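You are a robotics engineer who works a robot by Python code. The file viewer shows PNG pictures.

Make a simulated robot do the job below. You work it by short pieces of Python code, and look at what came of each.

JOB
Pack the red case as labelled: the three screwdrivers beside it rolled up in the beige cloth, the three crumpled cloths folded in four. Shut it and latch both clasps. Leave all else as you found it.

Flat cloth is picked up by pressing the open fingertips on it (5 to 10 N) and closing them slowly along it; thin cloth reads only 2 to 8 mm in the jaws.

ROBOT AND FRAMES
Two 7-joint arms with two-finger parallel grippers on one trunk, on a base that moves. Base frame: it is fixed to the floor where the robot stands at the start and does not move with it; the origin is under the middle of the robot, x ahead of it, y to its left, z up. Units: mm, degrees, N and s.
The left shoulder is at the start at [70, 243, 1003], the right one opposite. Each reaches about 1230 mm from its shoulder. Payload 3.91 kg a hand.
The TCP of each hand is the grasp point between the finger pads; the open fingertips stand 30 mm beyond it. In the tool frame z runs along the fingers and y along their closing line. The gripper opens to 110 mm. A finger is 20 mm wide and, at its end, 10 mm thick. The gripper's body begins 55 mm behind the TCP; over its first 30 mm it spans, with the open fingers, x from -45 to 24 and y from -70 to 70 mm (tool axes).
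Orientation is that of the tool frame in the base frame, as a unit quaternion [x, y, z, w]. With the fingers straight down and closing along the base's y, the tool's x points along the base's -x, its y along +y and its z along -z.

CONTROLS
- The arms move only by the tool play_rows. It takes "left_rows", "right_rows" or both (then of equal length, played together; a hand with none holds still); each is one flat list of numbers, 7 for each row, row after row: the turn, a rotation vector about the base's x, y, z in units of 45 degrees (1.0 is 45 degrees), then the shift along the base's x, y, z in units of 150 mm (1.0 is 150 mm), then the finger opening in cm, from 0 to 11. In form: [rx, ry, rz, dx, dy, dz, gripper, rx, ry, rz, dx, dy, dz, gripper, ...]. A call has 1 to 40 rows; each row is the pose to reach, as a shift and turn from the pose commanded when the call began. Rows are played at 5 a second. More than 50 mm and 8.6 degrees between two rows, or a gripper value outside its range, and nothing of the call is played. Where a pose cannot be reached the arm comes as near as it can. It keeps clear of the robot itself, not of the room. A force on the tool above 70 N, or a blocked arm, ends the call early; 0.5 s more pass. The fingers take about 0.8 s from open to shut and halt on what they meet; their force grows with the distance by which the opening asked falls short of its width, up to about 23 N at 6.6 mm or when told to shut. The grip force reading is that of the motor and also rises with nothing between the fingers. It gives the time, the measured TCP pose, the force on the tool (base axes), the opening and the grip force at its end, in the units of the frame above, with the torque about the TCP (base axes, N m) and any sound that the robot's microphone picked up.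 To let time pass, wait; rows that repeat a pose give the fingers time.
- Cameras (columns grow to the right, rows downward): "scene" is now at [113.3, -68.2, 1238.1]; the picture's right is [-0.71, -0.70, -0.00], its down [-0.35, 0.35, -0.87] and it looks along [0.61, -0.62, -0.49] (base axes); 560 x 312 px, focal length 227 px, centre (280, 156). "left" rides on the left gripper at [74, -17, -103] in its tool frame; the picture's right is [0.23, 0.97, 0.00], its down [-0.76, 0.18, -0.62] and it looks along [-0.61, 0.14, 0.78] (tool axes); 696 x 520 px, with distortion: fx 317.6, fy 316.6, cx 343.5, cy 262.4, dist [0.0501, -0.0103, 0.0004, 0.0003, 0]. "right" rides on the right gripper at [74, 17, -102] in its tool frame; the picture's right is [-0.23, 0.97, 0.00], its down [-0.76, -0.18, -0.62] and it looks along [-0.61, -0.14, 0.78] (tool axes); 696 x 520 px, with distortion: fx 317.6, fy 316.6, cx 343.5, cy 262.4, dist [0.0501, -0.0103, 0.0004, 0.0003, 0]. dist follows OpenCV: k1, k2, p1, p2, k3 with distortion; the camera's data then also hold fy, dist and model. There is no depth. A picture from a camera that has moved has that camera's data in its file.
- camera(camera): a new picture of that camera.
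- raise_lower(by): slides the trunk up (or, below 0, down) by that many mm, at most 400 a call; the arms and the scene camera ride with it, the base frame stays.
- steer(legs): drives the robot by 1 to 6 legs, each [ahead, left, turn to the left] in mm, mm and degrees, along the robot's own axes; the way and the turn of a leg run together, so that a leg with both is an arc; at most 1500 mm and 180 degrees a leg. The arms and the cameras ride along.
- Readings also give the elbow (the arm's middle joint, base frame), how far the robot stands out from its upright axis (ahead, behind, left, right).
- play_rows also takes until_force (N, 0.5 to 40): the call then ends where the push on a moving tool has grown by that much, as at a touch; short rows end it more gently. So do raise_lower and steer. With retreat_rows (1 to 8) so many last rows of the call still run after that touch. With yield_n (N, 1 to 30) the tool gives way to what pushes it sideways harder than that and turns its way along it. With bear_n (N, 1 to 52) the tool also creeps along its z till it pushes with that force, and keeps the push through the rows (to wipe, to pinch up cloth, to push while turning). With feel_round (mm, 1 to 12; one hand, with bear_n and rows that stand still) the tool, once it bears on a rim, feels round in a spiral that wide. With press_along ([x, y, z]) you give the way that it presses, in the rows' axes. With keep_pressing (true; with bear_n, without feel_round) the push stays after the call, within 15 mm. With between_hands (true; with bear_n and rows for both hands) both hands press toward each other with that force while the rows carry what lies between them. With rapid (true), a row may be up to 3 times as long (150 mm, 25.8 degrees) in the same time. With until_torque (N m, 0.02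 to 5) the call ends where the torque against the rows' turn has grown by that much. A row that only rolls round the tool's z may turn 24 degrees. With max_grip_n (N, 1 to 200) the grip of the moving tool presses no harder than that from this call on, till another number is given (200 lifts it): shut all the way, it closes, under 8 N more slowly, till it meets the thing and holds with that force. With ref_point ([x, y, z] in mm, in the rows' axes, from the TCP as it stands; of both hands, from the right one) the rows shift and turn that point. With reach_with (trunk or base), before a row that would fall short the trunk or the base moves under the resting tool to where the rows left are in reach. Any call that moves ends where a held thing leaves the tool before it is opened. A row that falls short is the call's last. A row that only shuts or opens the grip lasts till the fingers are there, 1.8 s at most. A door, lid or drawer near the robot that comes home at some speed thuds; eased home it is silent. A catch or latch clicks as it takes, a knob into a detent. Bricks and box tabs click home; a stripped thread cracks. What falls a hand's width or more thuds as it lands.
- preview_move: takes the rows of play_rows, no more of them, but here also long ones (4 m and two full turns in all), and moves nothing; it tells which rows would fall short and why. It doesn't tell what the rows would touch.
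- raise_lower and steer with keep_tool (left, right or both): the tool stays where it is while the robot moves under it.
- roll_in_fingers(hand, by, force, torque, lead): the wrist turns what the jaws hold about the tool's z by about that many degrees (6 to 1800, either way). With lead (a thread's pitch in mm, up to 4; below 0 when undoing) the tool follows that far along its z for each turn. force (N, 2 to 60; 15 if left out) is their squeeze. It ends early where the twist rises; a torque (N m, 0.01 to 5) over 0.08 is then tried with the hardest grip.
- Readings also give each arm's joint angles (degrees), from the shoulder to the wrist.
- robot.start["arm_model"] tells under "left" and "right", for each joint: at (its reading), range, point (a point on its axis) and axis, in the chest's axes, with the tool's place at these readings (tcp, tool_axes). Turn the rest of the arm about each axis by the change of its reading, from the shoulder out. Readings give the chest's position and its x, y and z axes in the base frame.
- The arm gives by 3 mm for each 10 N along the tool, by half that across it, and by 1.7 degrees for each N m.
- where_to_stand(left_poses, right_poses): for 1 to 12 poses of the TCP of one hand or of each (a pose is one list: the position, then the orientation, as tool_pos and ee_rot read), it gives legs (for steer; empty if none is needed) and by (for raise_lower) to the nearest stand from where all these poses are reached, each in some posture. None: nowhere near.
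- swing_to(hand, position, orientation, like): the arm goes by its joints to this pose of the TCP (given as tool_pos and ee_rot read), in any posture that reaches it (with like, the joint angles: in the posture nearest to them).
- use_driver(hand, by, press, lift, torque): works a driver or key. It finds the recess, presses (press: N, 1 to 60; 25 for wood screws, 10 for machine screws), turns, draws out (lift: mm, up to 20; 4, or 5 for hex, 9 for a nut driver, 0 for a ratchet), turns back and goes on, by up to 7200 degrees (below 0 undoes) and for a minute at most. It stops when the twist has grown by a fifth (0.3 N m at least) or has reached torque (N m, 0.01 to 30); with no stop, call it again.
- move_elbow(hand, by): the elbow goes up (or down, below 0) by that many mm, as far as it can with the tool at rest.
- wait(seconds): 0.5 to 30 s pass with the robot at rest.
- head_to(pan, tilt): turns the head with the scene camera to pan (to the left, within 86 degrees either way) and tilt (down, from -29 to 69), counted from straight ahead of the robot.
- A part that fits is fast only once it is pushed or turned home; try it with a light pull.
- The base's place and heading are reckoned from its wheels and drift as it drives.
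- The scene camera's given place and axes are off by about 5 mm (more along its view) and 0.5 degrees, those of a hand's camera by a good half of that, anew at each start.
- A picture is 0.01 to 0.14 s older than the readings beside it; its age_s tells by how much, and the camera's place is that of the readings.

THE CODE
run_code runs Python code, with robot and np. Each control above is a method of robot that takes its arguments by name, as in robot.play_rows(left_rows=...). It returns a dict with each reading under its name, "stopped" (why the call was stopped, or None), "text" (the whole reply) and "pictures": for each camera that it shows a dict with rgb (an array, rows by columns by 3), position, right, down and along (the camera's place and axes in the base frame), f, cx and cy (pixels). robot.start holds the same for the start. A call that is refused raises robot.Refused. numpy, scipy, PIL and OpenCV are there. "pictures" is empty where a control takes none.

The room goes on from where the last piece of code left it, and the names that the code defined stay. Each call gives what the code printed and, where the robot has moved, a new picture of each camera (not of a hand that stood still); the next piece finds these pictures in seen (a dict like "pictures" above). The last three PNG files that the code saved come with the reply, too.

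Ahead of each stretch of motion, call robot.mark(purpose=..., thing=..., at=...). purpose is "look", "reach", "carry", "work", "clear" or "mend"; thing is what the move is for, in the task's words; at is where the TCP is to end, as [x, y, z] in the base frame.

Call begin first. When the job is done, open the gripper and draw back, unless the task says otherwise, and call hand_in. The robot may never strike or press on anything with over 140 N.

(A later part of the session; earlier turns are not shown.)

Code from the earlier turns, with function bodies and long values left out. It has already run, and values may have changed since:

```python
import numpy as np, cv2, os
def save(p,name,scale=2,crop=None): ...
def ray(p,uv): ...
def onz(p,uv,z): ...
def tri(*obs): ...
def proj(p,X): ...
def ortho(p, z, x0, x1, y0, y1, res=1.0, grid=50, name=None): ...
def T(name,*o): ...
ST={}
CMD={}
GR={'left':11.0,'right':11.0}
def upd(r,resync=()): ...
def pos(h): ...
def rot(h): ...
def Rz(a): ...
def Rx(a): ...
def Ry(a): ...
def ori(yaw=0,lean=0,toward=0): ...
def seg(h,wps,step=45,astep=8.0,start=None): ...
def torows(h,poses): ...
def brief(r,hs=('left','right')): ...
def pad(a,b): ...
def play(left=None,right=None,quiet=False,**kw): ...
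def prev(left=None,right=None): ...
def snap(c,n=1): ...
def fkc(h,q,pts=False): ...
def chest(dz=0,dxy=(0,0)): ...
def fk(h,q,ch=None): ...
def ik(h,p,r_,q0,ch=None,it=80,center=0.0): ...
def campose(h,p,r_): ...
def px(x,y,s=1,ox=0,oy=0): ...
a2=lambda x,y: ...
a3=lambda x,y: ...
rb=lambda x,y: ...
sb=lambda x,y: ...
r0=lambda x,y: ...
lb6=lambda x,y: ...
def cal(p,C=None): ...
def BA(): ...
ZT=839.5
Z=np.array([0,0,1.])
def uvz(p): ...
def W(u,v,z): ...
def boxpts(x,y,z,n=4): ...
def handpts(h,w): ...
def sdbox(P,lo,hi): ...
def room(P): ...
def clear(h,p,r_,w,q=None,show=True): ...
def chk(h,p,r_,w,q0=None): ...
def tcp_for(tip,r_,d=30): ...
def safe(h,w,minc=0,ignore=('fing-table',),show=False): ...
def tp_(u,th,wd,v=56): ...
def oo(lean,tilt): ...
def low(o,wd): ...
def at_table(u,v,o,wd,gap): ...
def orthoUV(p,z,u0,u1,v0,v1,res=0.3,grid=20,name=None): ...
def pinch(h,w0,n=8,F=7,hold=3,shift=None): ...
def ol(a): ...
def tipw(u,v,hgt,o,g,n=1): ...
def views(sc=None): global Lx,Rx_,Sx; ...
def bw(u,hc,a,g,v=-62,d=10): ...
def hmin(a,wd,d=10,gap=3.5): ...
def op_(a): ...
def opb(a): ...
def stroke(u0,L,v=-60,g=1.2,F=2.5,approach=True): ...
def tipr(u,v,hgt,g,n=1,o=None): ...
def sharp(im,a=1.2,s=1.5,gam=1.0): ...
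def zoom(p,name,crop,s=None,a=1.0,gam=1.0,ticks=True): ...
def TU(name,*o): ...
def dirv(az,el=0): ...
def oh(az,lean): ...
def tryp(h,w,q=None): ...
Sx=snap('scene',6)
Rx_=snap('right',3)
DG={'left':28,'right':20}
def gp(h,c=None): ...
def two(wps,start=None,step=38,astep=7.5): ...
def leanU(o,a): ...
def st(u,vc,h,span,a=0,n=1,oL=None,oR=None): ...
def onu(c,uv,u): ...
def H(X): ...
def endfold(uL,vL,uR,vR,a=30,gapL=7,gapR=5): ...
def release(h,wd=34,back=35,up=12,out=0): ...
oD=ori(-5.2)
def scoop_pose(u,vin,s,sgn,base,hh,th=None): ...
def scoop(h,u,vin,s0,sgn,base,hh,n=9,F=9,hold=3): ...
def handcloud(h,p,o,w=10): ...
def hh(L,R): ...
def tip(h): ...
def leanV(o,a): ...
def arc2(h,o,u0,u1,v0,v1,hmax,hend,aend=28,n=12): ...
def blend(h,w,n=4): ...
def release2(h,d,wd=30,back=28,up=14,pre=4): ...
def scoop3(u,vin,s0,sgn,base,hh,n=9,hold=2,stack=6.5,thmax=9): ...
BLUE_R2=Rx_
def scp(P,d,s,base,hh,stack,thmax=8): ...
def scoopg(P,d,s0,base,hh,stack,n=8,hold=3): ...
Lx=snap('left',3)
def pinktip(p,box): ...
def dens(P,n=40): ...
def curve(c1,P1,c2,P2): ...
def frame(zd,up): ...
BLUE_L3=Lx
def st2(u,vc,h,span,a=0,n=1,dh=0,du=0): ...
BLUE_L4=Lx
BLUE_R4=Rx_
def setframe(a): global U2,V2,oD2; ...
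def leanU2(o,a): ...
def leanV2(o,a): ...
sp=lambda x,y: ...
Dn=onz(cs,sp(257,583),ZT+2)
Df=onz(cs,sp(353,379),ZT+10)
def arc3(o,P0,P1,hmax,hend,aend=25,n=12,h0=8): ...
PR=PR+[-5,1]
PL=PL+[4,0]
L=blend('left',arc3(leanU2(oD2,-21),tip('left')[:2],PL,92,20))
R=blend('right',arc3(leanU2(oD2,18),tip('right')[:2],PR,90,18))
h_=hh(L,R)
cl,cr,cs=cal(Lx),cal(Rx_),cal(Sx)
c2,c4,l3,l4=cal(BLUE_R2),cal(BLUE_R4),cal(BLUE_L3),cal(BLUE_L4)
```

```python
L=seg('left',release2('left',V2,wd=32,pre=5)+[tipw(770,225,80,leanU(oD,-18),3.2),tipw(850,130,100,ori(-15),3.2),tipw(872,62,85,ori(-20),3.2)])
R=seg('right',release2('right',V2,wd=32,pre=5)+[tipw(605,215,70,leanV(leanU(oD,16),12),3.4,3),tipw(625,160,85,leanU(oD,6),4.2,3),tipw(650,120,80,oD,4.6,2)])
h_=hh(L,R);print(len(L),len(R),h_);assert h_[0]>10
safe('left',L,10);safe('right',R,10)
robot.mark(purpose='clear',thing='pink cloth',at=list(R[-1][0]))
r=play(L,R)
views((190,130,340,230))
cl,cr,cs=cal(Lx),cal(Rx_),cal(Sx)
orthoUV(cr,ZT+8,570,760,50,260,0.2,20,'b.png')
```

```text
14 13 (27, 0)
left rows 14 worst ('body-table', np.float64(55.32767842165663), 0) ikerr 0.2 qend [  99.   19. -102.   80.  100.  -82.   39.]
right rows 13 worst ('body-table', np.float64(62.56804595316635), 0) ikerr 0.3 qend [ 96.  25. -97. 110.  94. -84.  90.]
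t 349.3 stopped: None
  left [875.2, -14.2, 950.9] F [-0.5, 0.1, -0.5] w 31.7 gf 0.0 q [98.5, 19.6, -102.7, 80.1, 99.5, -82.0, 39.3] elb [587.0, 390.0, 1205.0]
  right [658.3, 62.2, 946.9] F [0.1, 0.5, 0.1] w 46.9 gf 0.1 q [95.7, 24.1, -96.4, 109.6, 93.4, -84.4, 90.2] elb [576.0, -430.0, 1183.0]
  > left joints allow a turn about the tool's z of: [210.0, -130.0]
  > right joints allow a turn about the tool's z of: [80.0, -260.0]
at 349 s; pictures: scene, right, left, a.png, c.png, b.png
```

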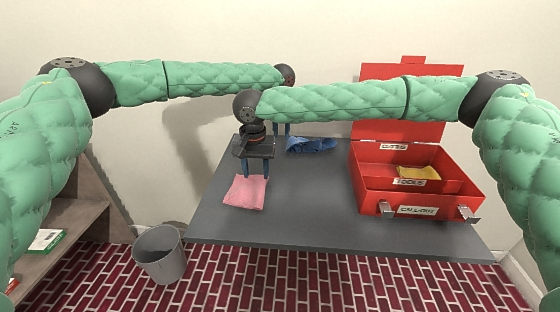

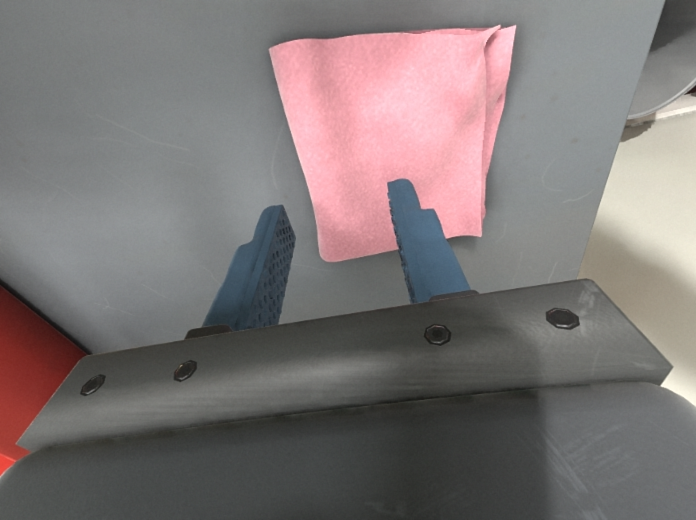

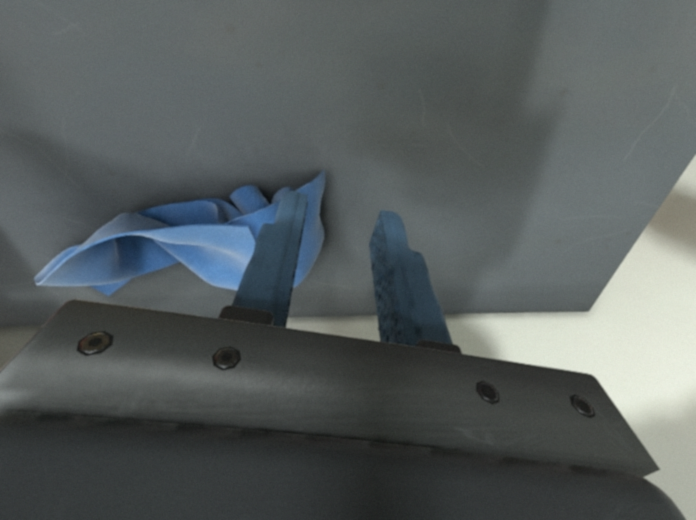

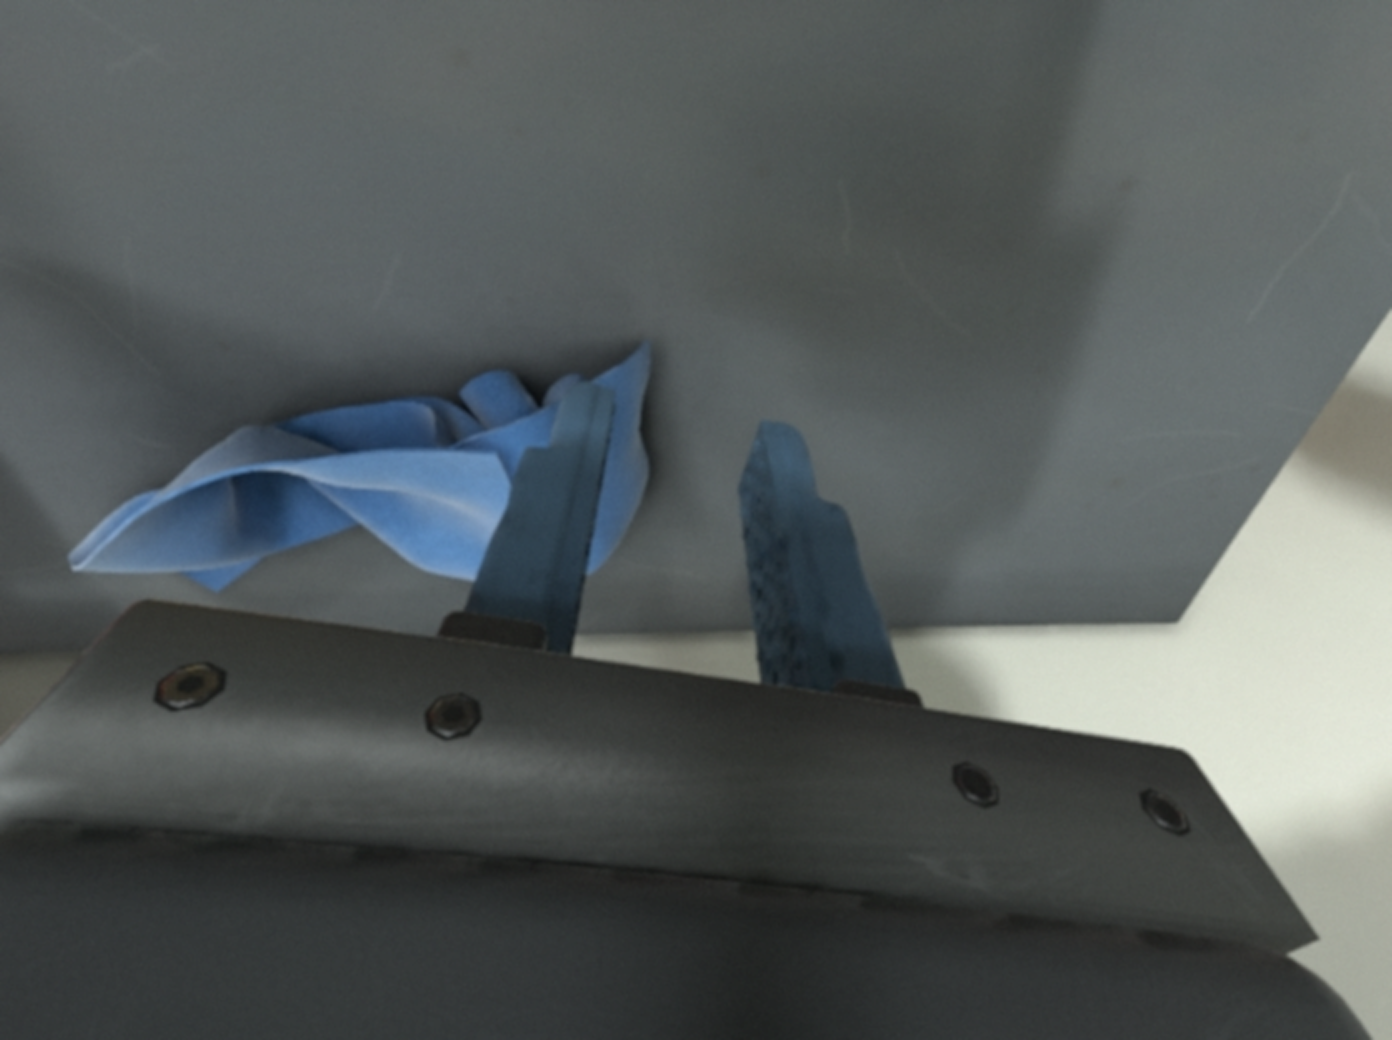

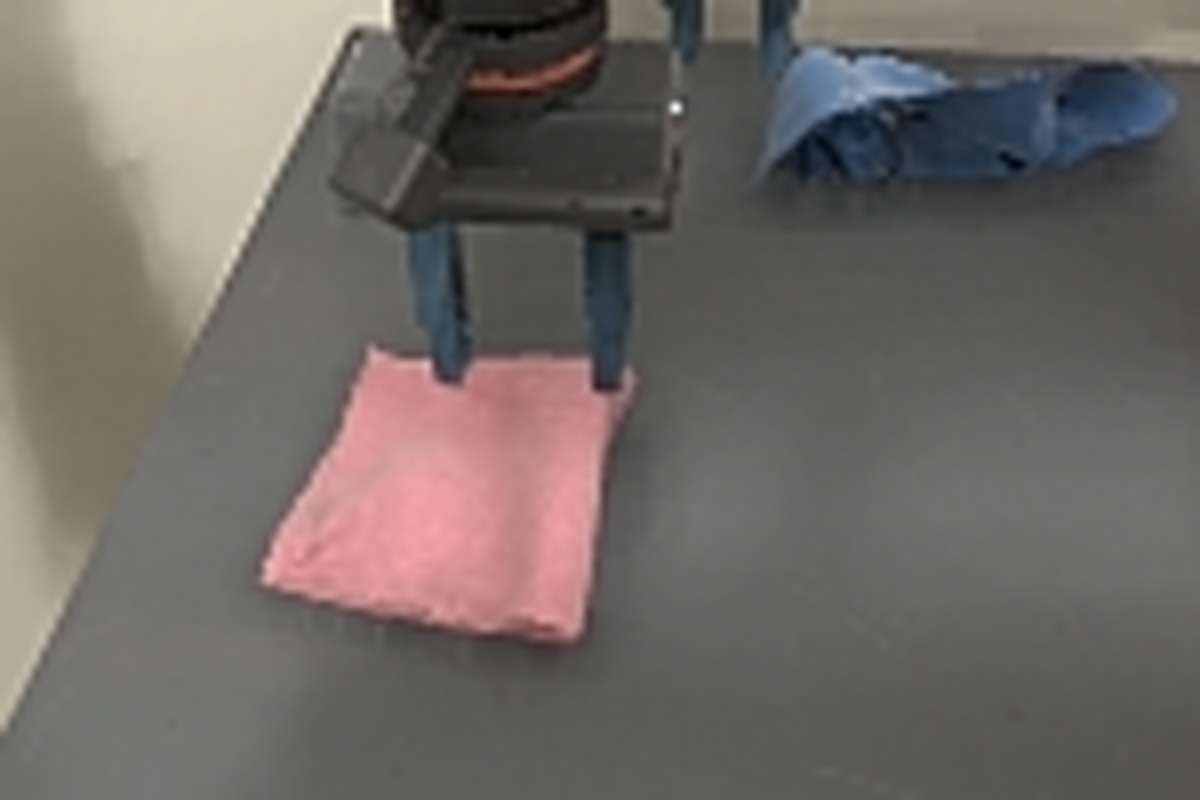

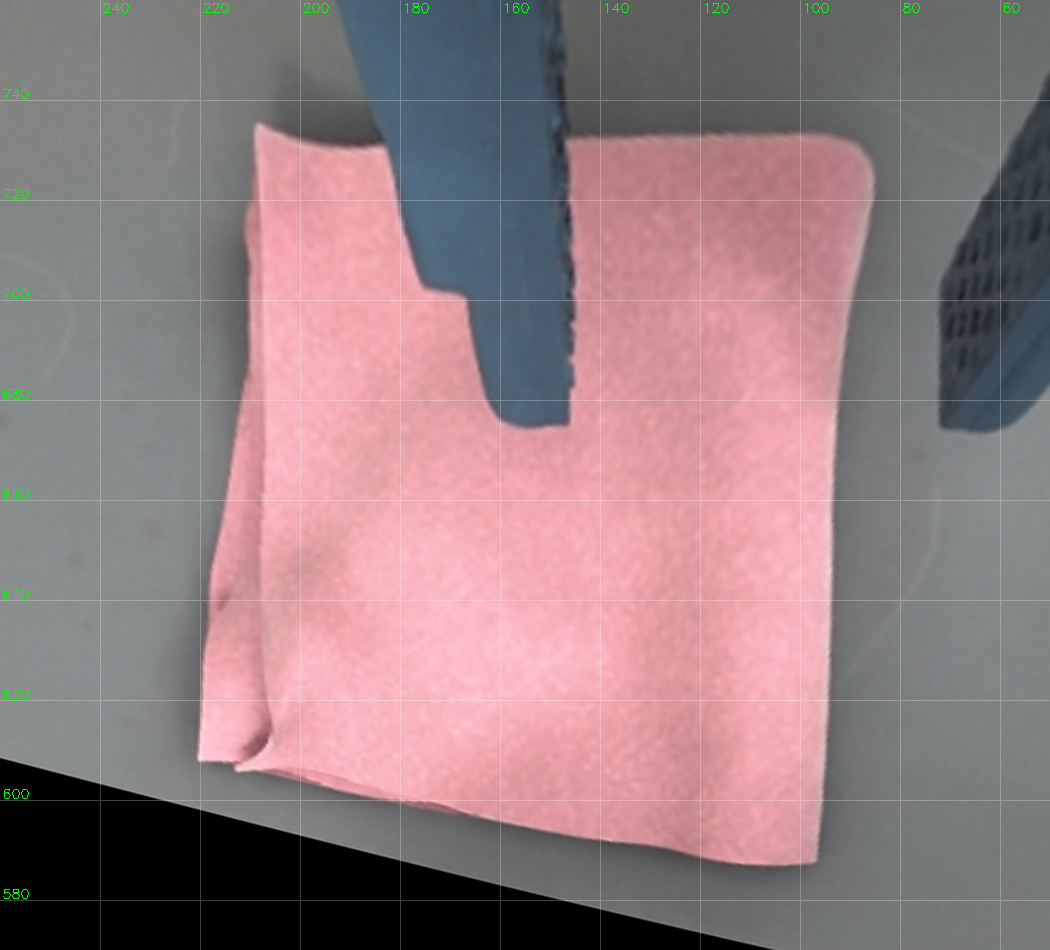

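```python
views((200,100,480,280))
for h in('left','right'): print(h,H(tip(h)),ST[h+'_joint angles'],GR[h])
```

```text
left [ 863.3  144.1 -758.1] [98.5, 19.6, -102.7, 80.1, 99.5, -82.0, 39.3] 3.2
right [ 636.4  178.4 -759.5] [95.7, 24.1, -96.4, 109.6, 93.4, -84.4, 90.2] 4.6
at 349 s; pictures: a.png, b.png
```

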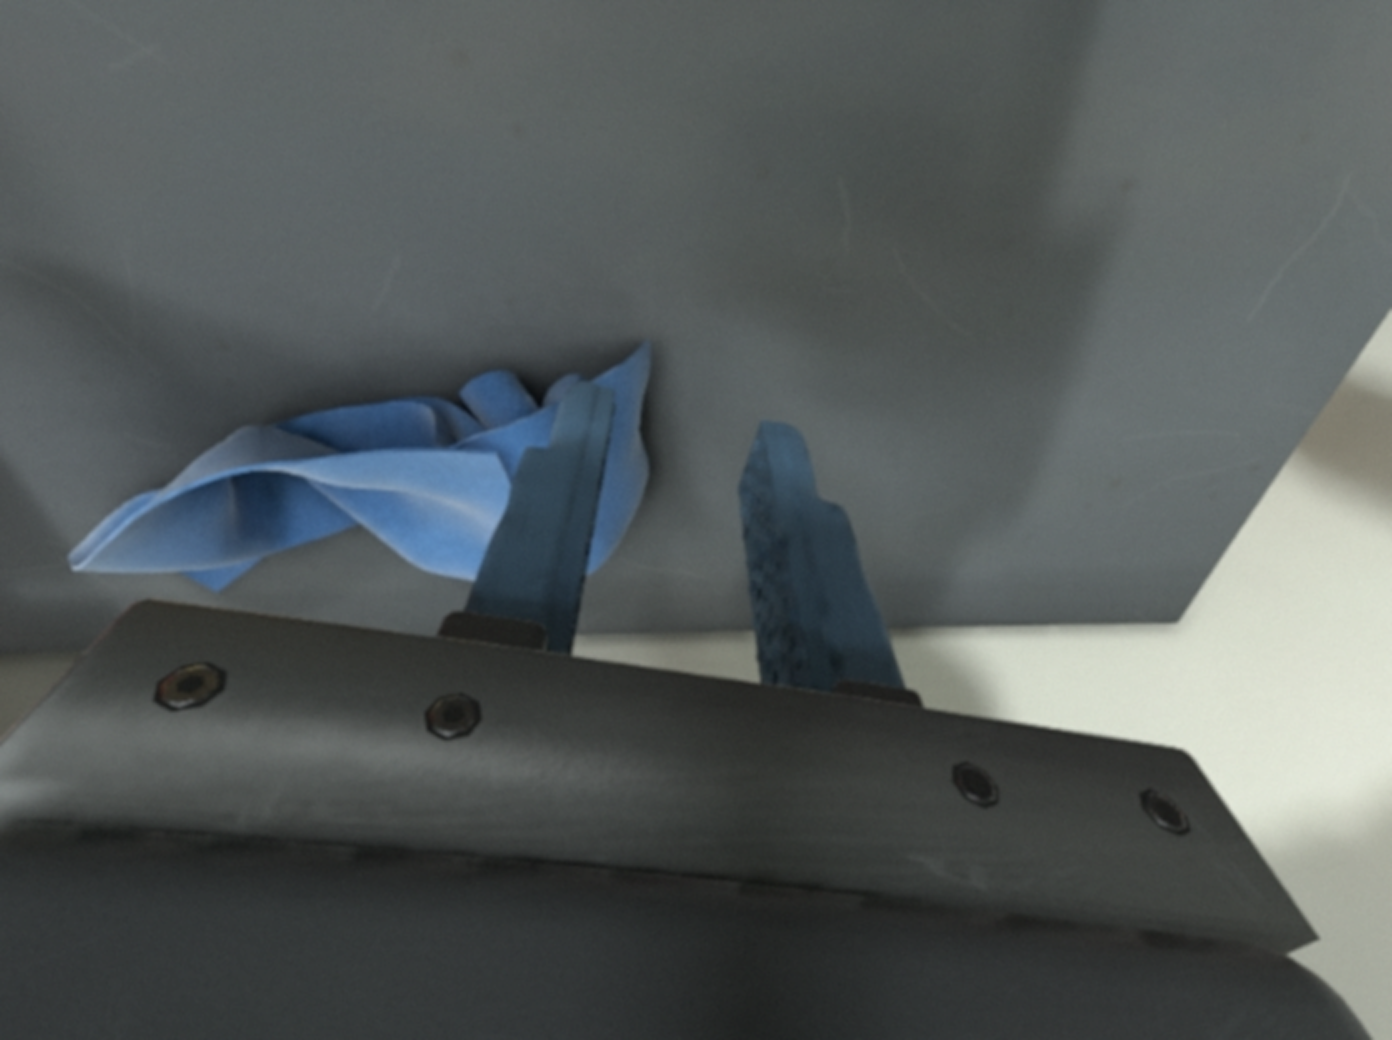

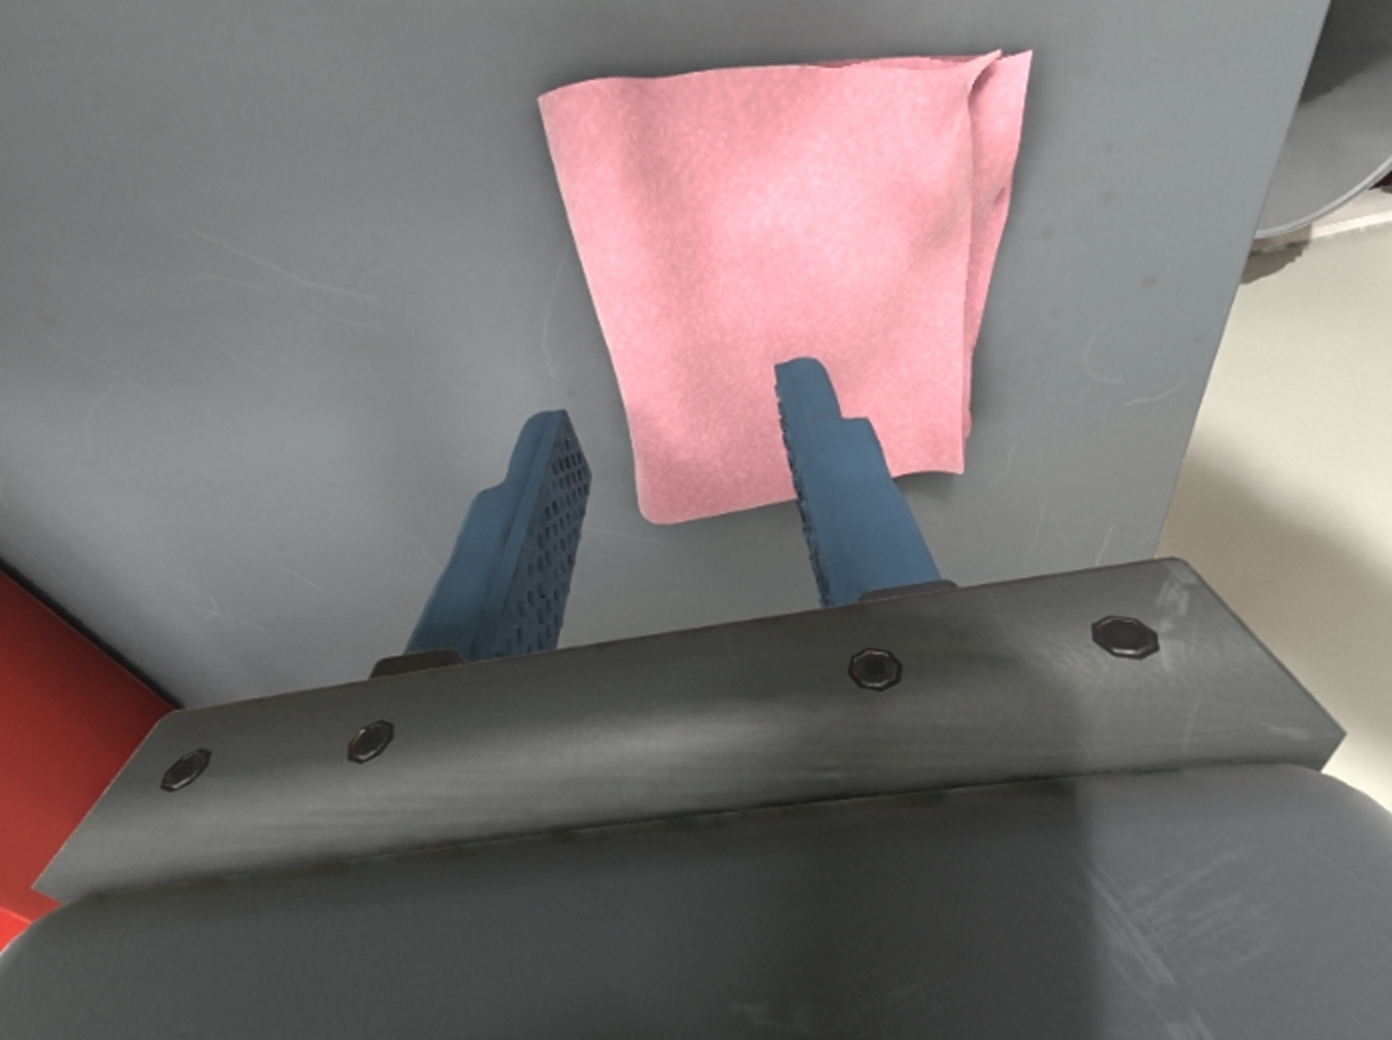

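```python
print(tip('left'),tip('right'),DG)
save(Sx,'c.png',4,(200,100,480,280))
```

```text
[872.8  65.3  81.4] [650. 120.  80.] {'left': 28, 'right': 20}
at 349 s; pictures: c.png
```

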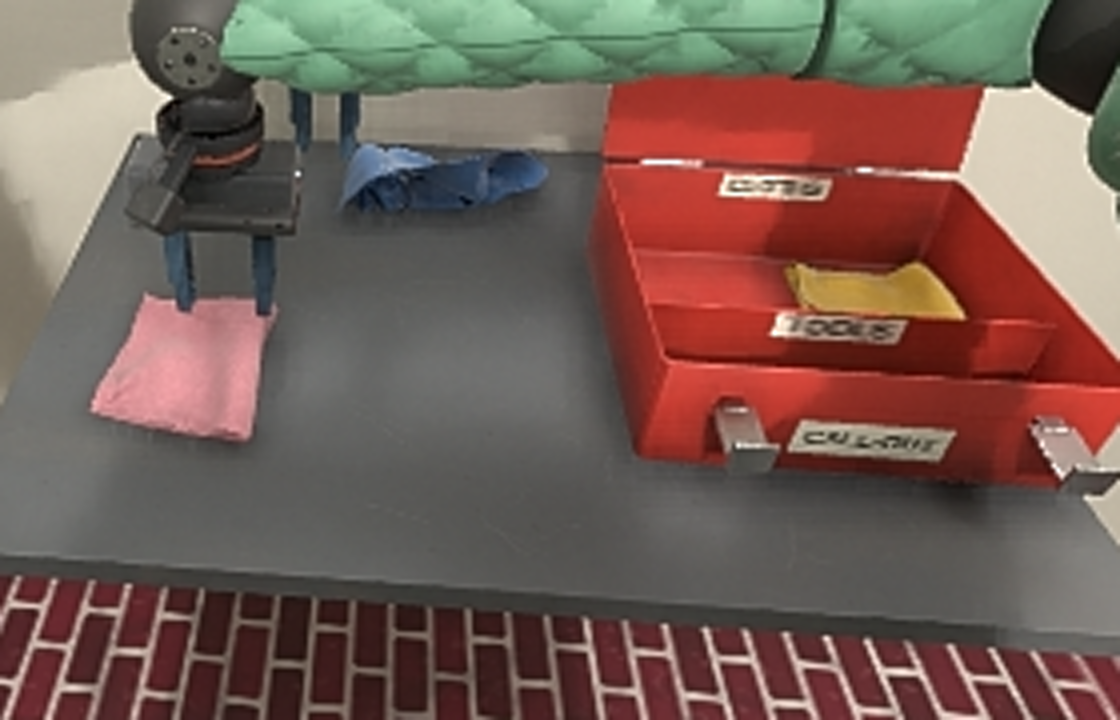

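```python
w=scoop3(660,132,47,1,ori(-8),8)
ap=seg('right',[(w[0][0]+Z*14,w[0][1],4.7),(w[0][0],w[0][1],4.7,2)])
safe('right',ap+w)
print(hh([CMD['left']+(GR['left'],)],ap+w))
robot.mark(purpose='reach',thing='folded pink cloth',at=w[0][0].round().tolist())
play(right=ap)
r=play(right=w,bear_n=5)
print(tip('right'))
views()
```

```text
right rows 15 worst ('body-table', np.float64(80.35136797052621), 8) ikerr 0.1 qend [ 89.  27. -97. 110.  87. -74.  91.]
(56, 8)
t 350.4 stopped: None
  right [665.4, 46.2, 873.9] F [0.2, 1.5, 3.0] w 46.5 gf 0.1 q [90.3, 27.7, -98.3, 110.6, 87.6, -75.8, 91.1] elb [566.0, -461.0, 1131.0]
  > right joints allow a turn about the tool's z of: [80.0, -260.0]
t 353.0 stopped: None
  right [668.4, 68.7, 873.4] F [0.0, -1.1, 4.2] w 9.2 gf 22.7 q [89.2, 26.2, -97.2, 109.3, 87.2, -74.2, 91.1] elb [571.0, -448.0, 1122.0]
  > right joints allow a turn about the tool's z of: [80.0, -260.0]
[659.3 133.7   4.3]
at 353 s; pictures: scene, right, a.png, b.png, c.png
```

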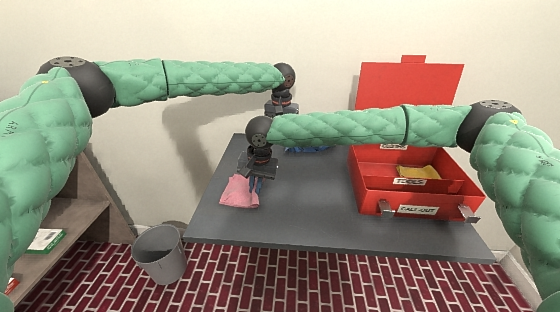

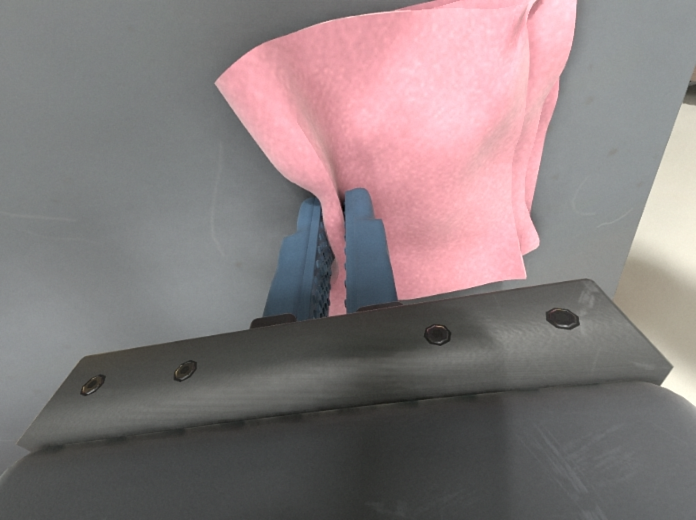

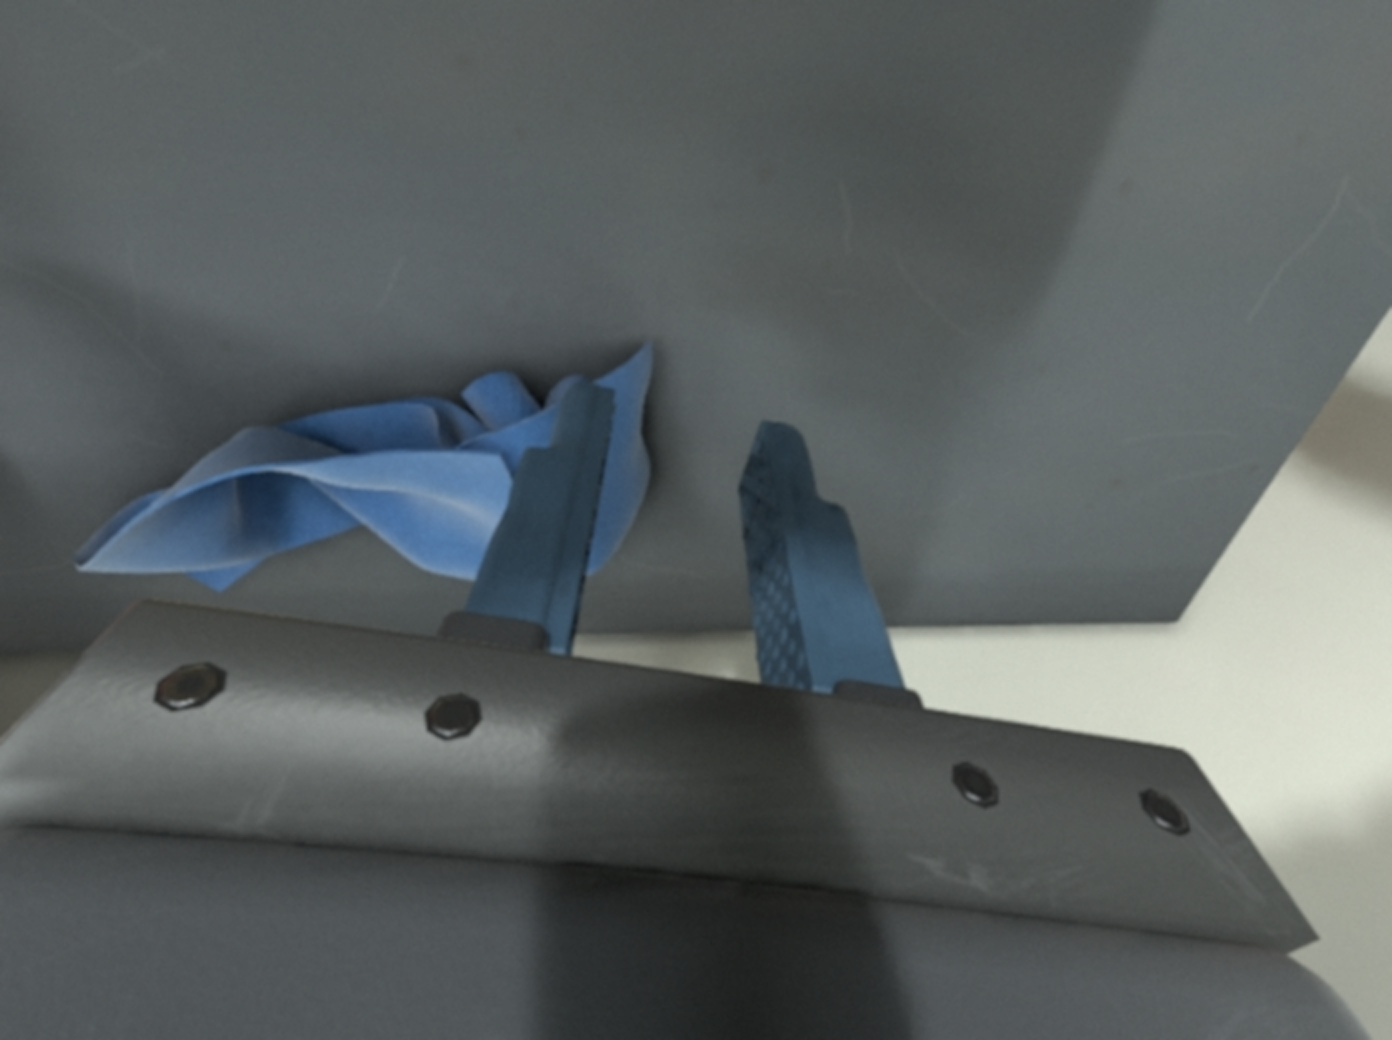

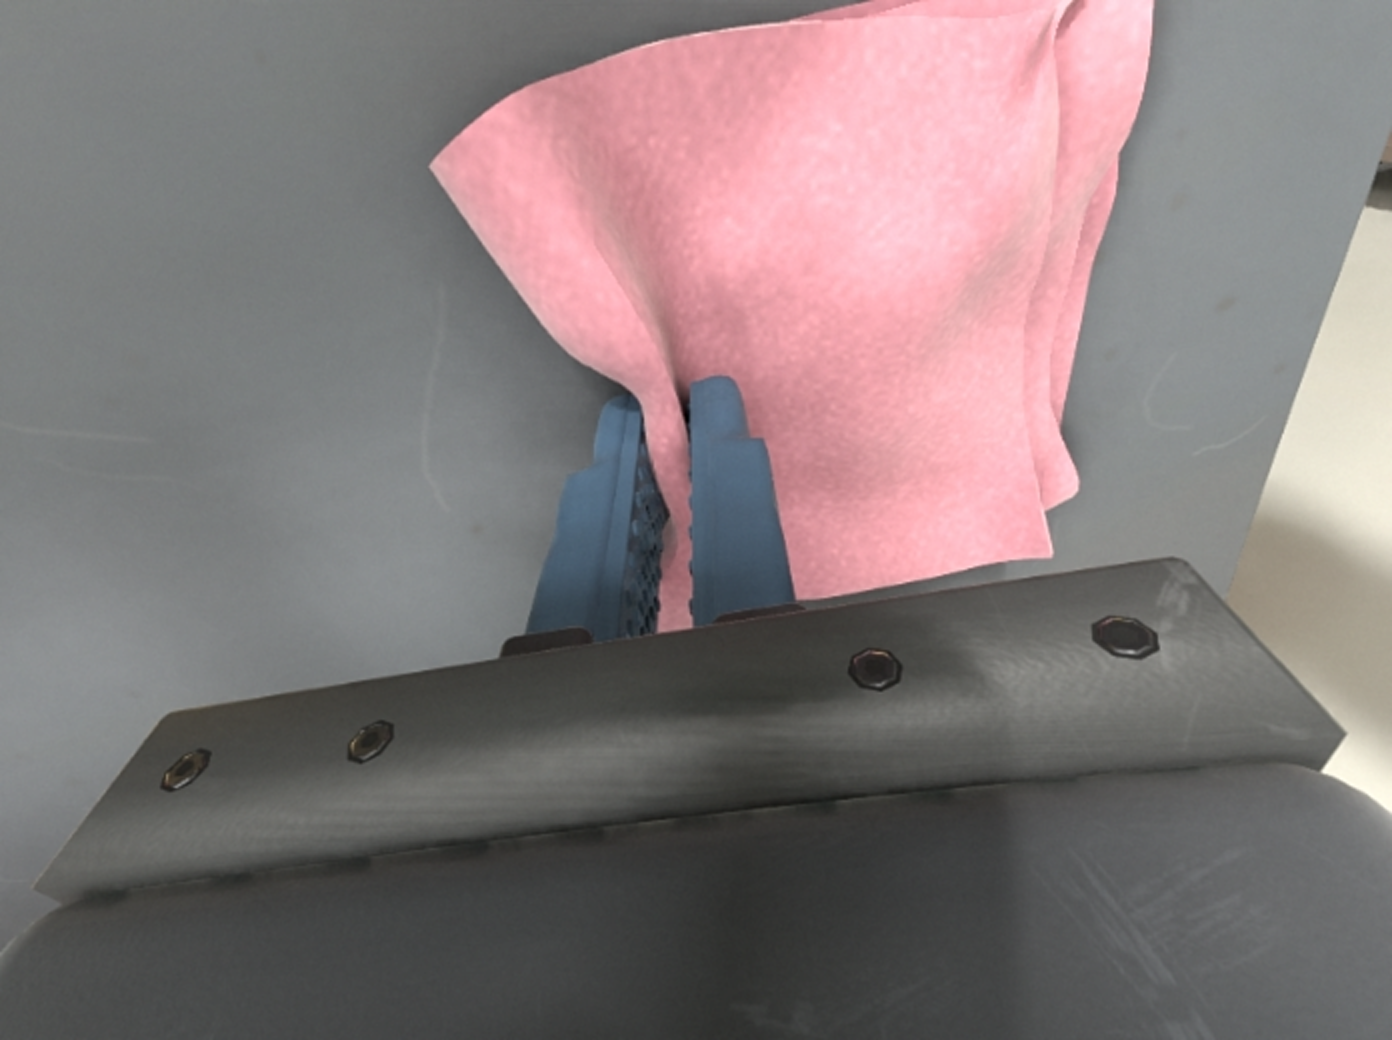

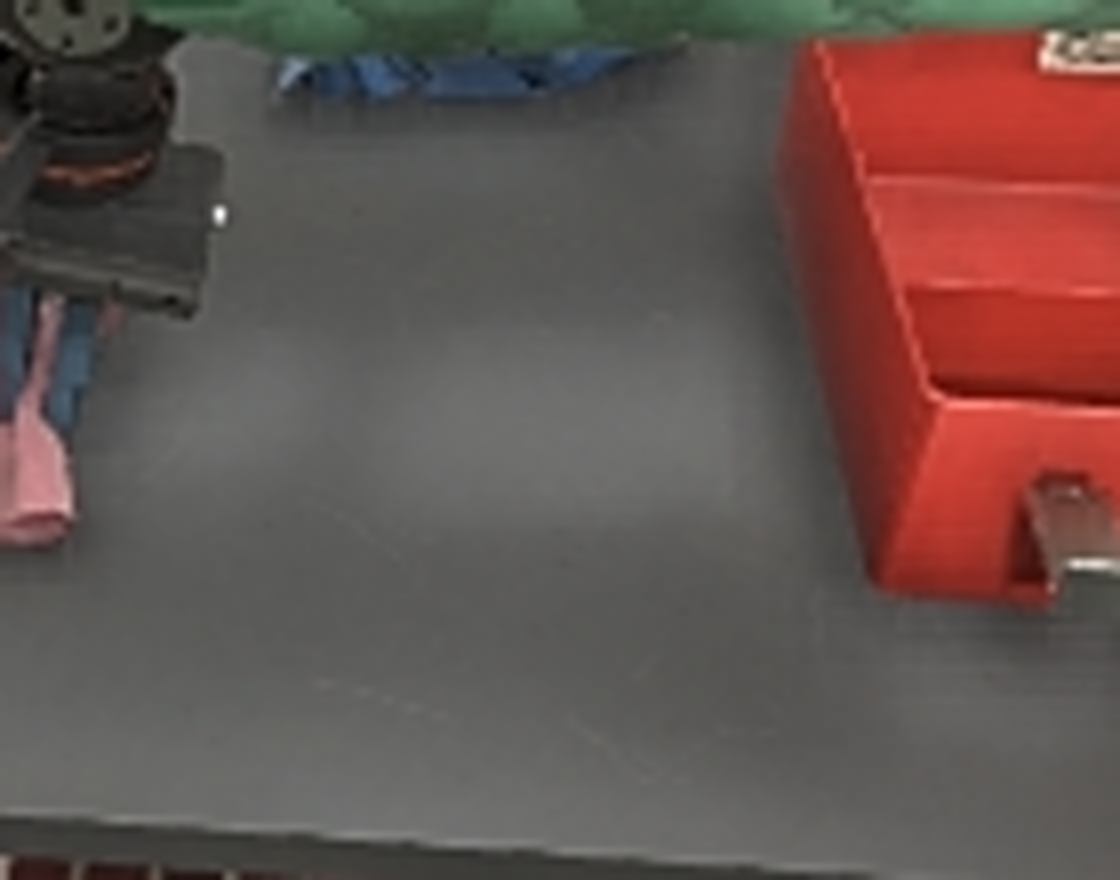

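```python
w=seg('right',[tipw(660,130,35,CMD['right'][1],0,2),tipw(668,110,130,oD,0,3),tipw(700,10,218,oD,0,4),tipw(745,-120,230,oD,0,4)])
safe('right',w)
print(hh([CMD['left']+(GR['left'],)],w))
assert hh([CMD['left']+(GR['left'],)],w)[0]>10
robot.mark(purpose='carry',thing='folded pink cloth',at=w[-1][0].round().tolist())
r=play(right=w)
print(tip('right'))
views((280,60,480,230))
save(Sx,'c.png',6,(280,60,480,230))
```

```text
right rows 13 worst ('body-table', np.float64(94.14098502332922), 0) ikerr 0.3 qend [104.  46. -91. 107. 102. -96.  67.]
(42, 6)
t 356.1 stopped: None
  right [730.9, -187.9, 1098.4] F [-0.4, 0.1, 0.0] w 3.6 gf 22.6 q [103.8, 46.0, -91.0, 107.2, 101.3, -95.5, 67.0] elb [461.0, -605.0, 1232.0]
  > right joints allow a turn about the tool's z of: [110.0, -240.0]
[ 745. -120.  230.]
at 356 s; pictures: scene, right, a.png, b.png, c.png
```

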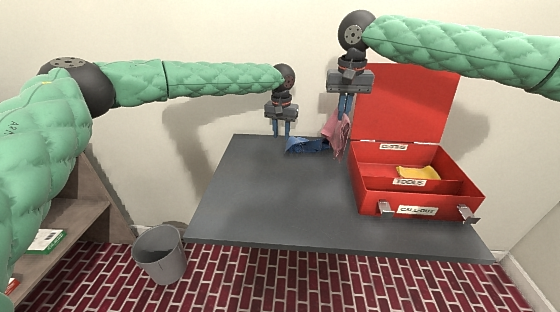

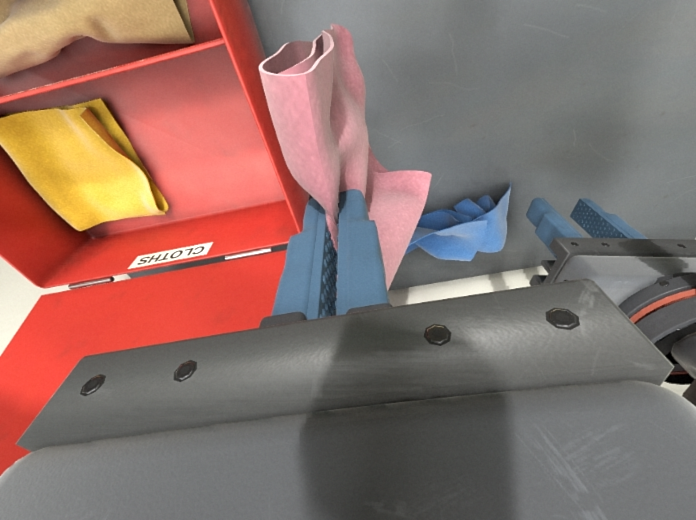

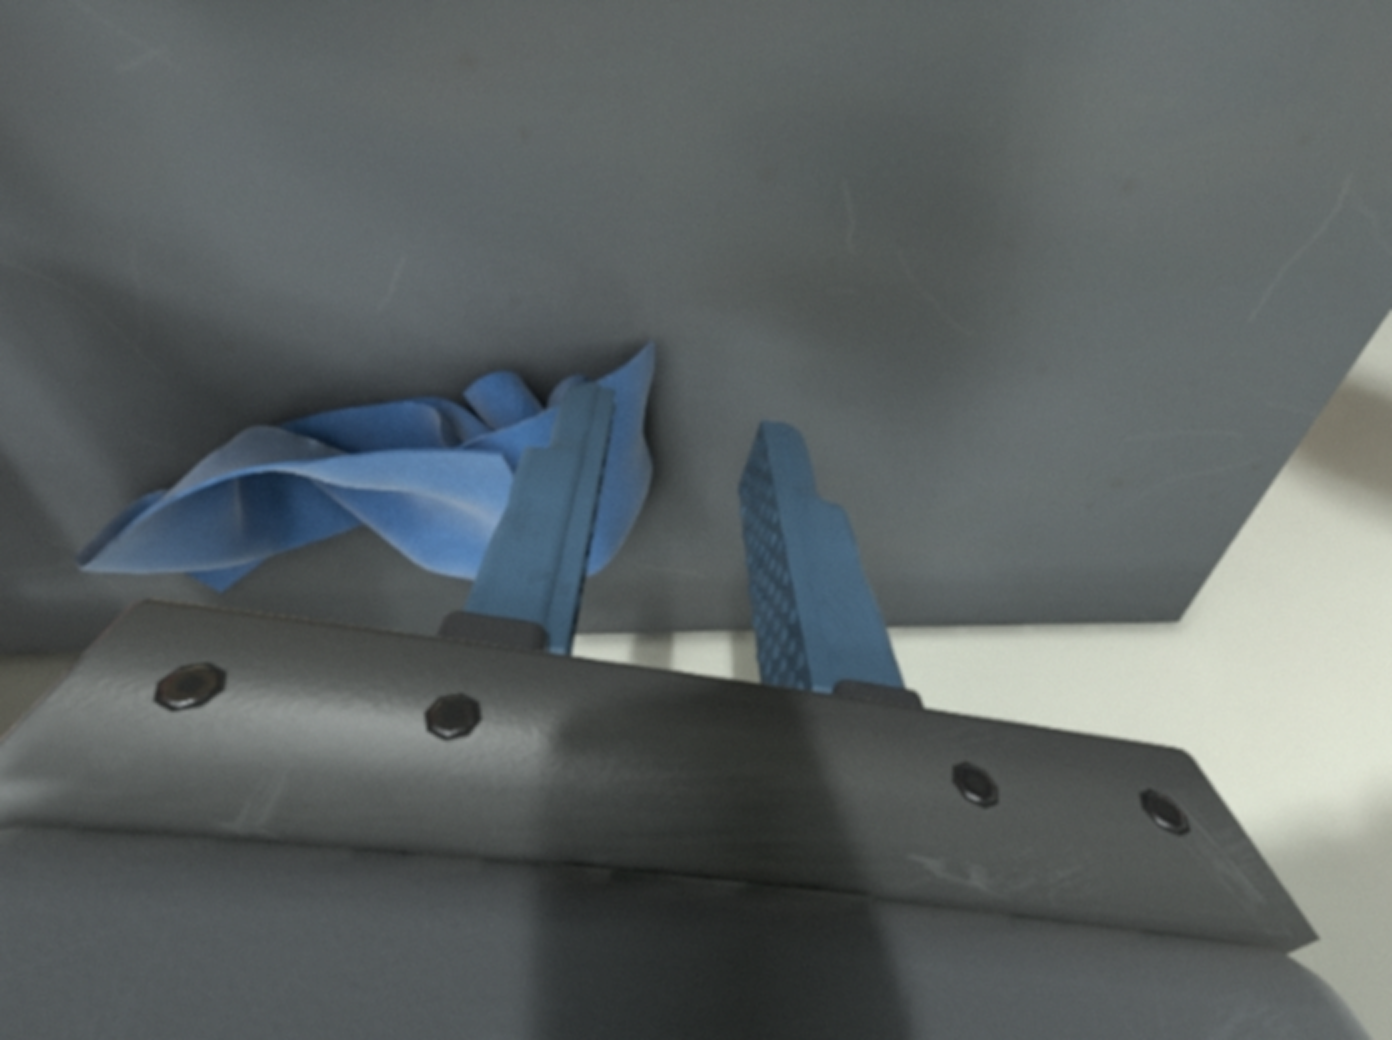

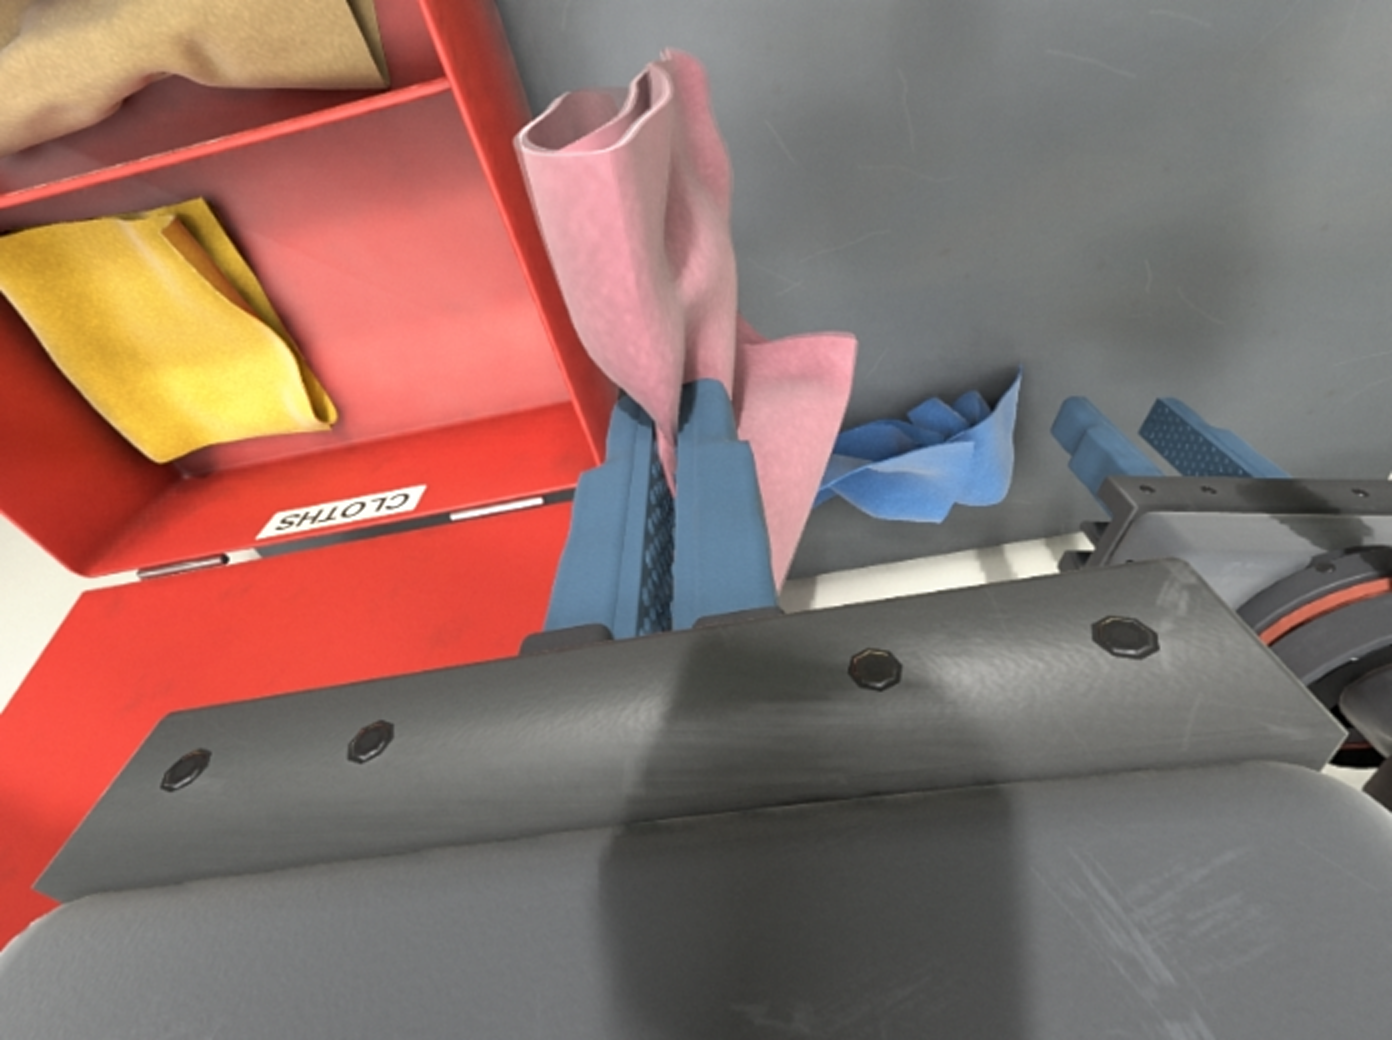

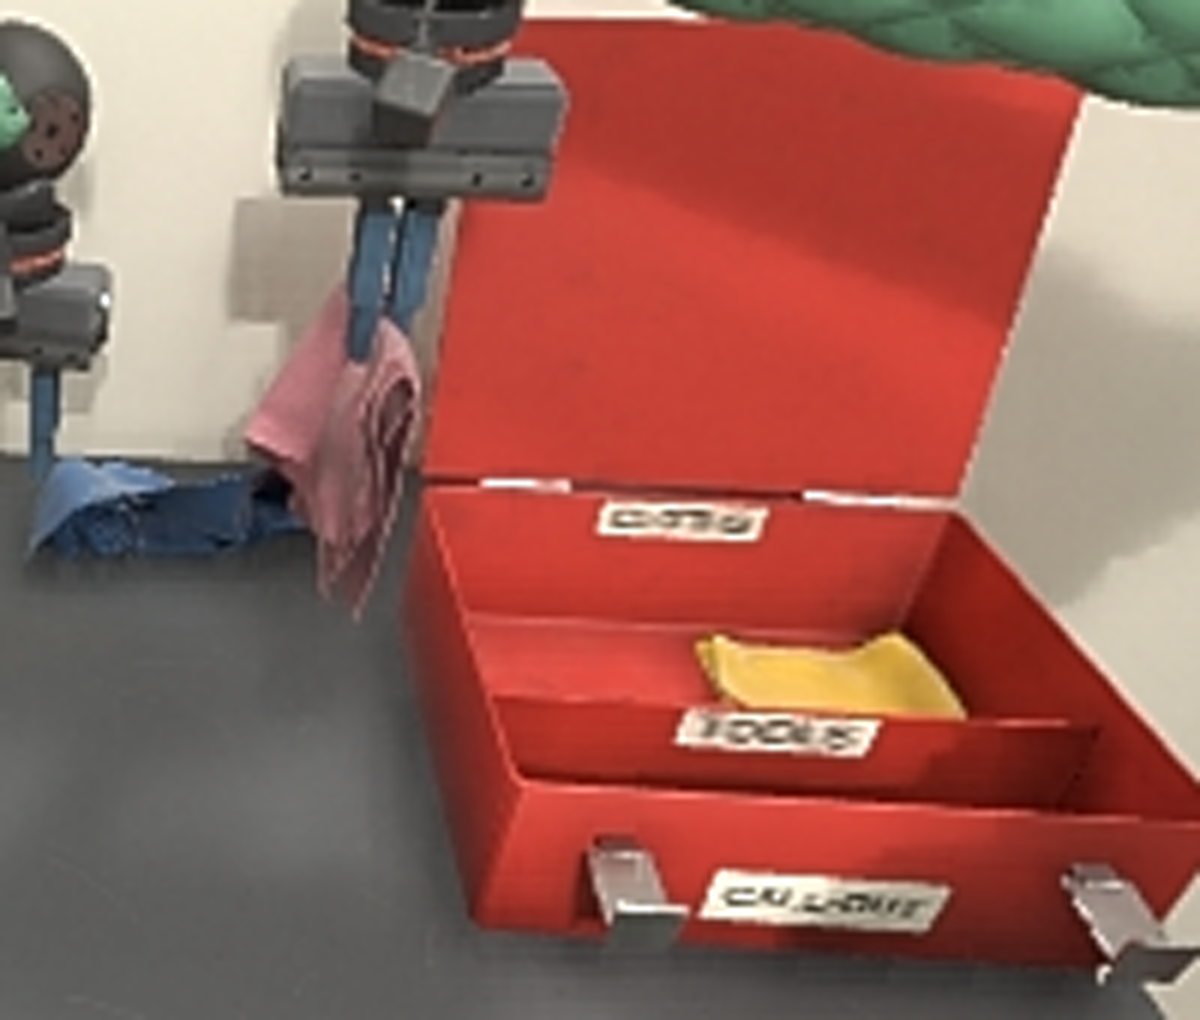

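```python
TU('near spine',(Rx_,(261,68)),(Sx,(348.5,124)))
TU('lowest',(Rx_,(333,26)),(Sx,(339,162)))
TU('far free',(Rx_,(428,168)),(Sx,(321.3,133)))
zoom(Sx,'c.png',(310,90,370,170))
# left cam may see it too
print(proj(Lx,W(745,-120,ZT+180)))
```

```text
near spine uvh [ 681.6 -122.2  255.3] [6.1, 6.1]
lowest uvh [ 682.1 -110.6  131.7] [0.6, 0.6]
far free uvh [759.7 -65.1 178.6] [6.6, 6.6]
[[-2.30252878e+09 -7.17795810e+08]]
at 356 s; pictures: c.png
```

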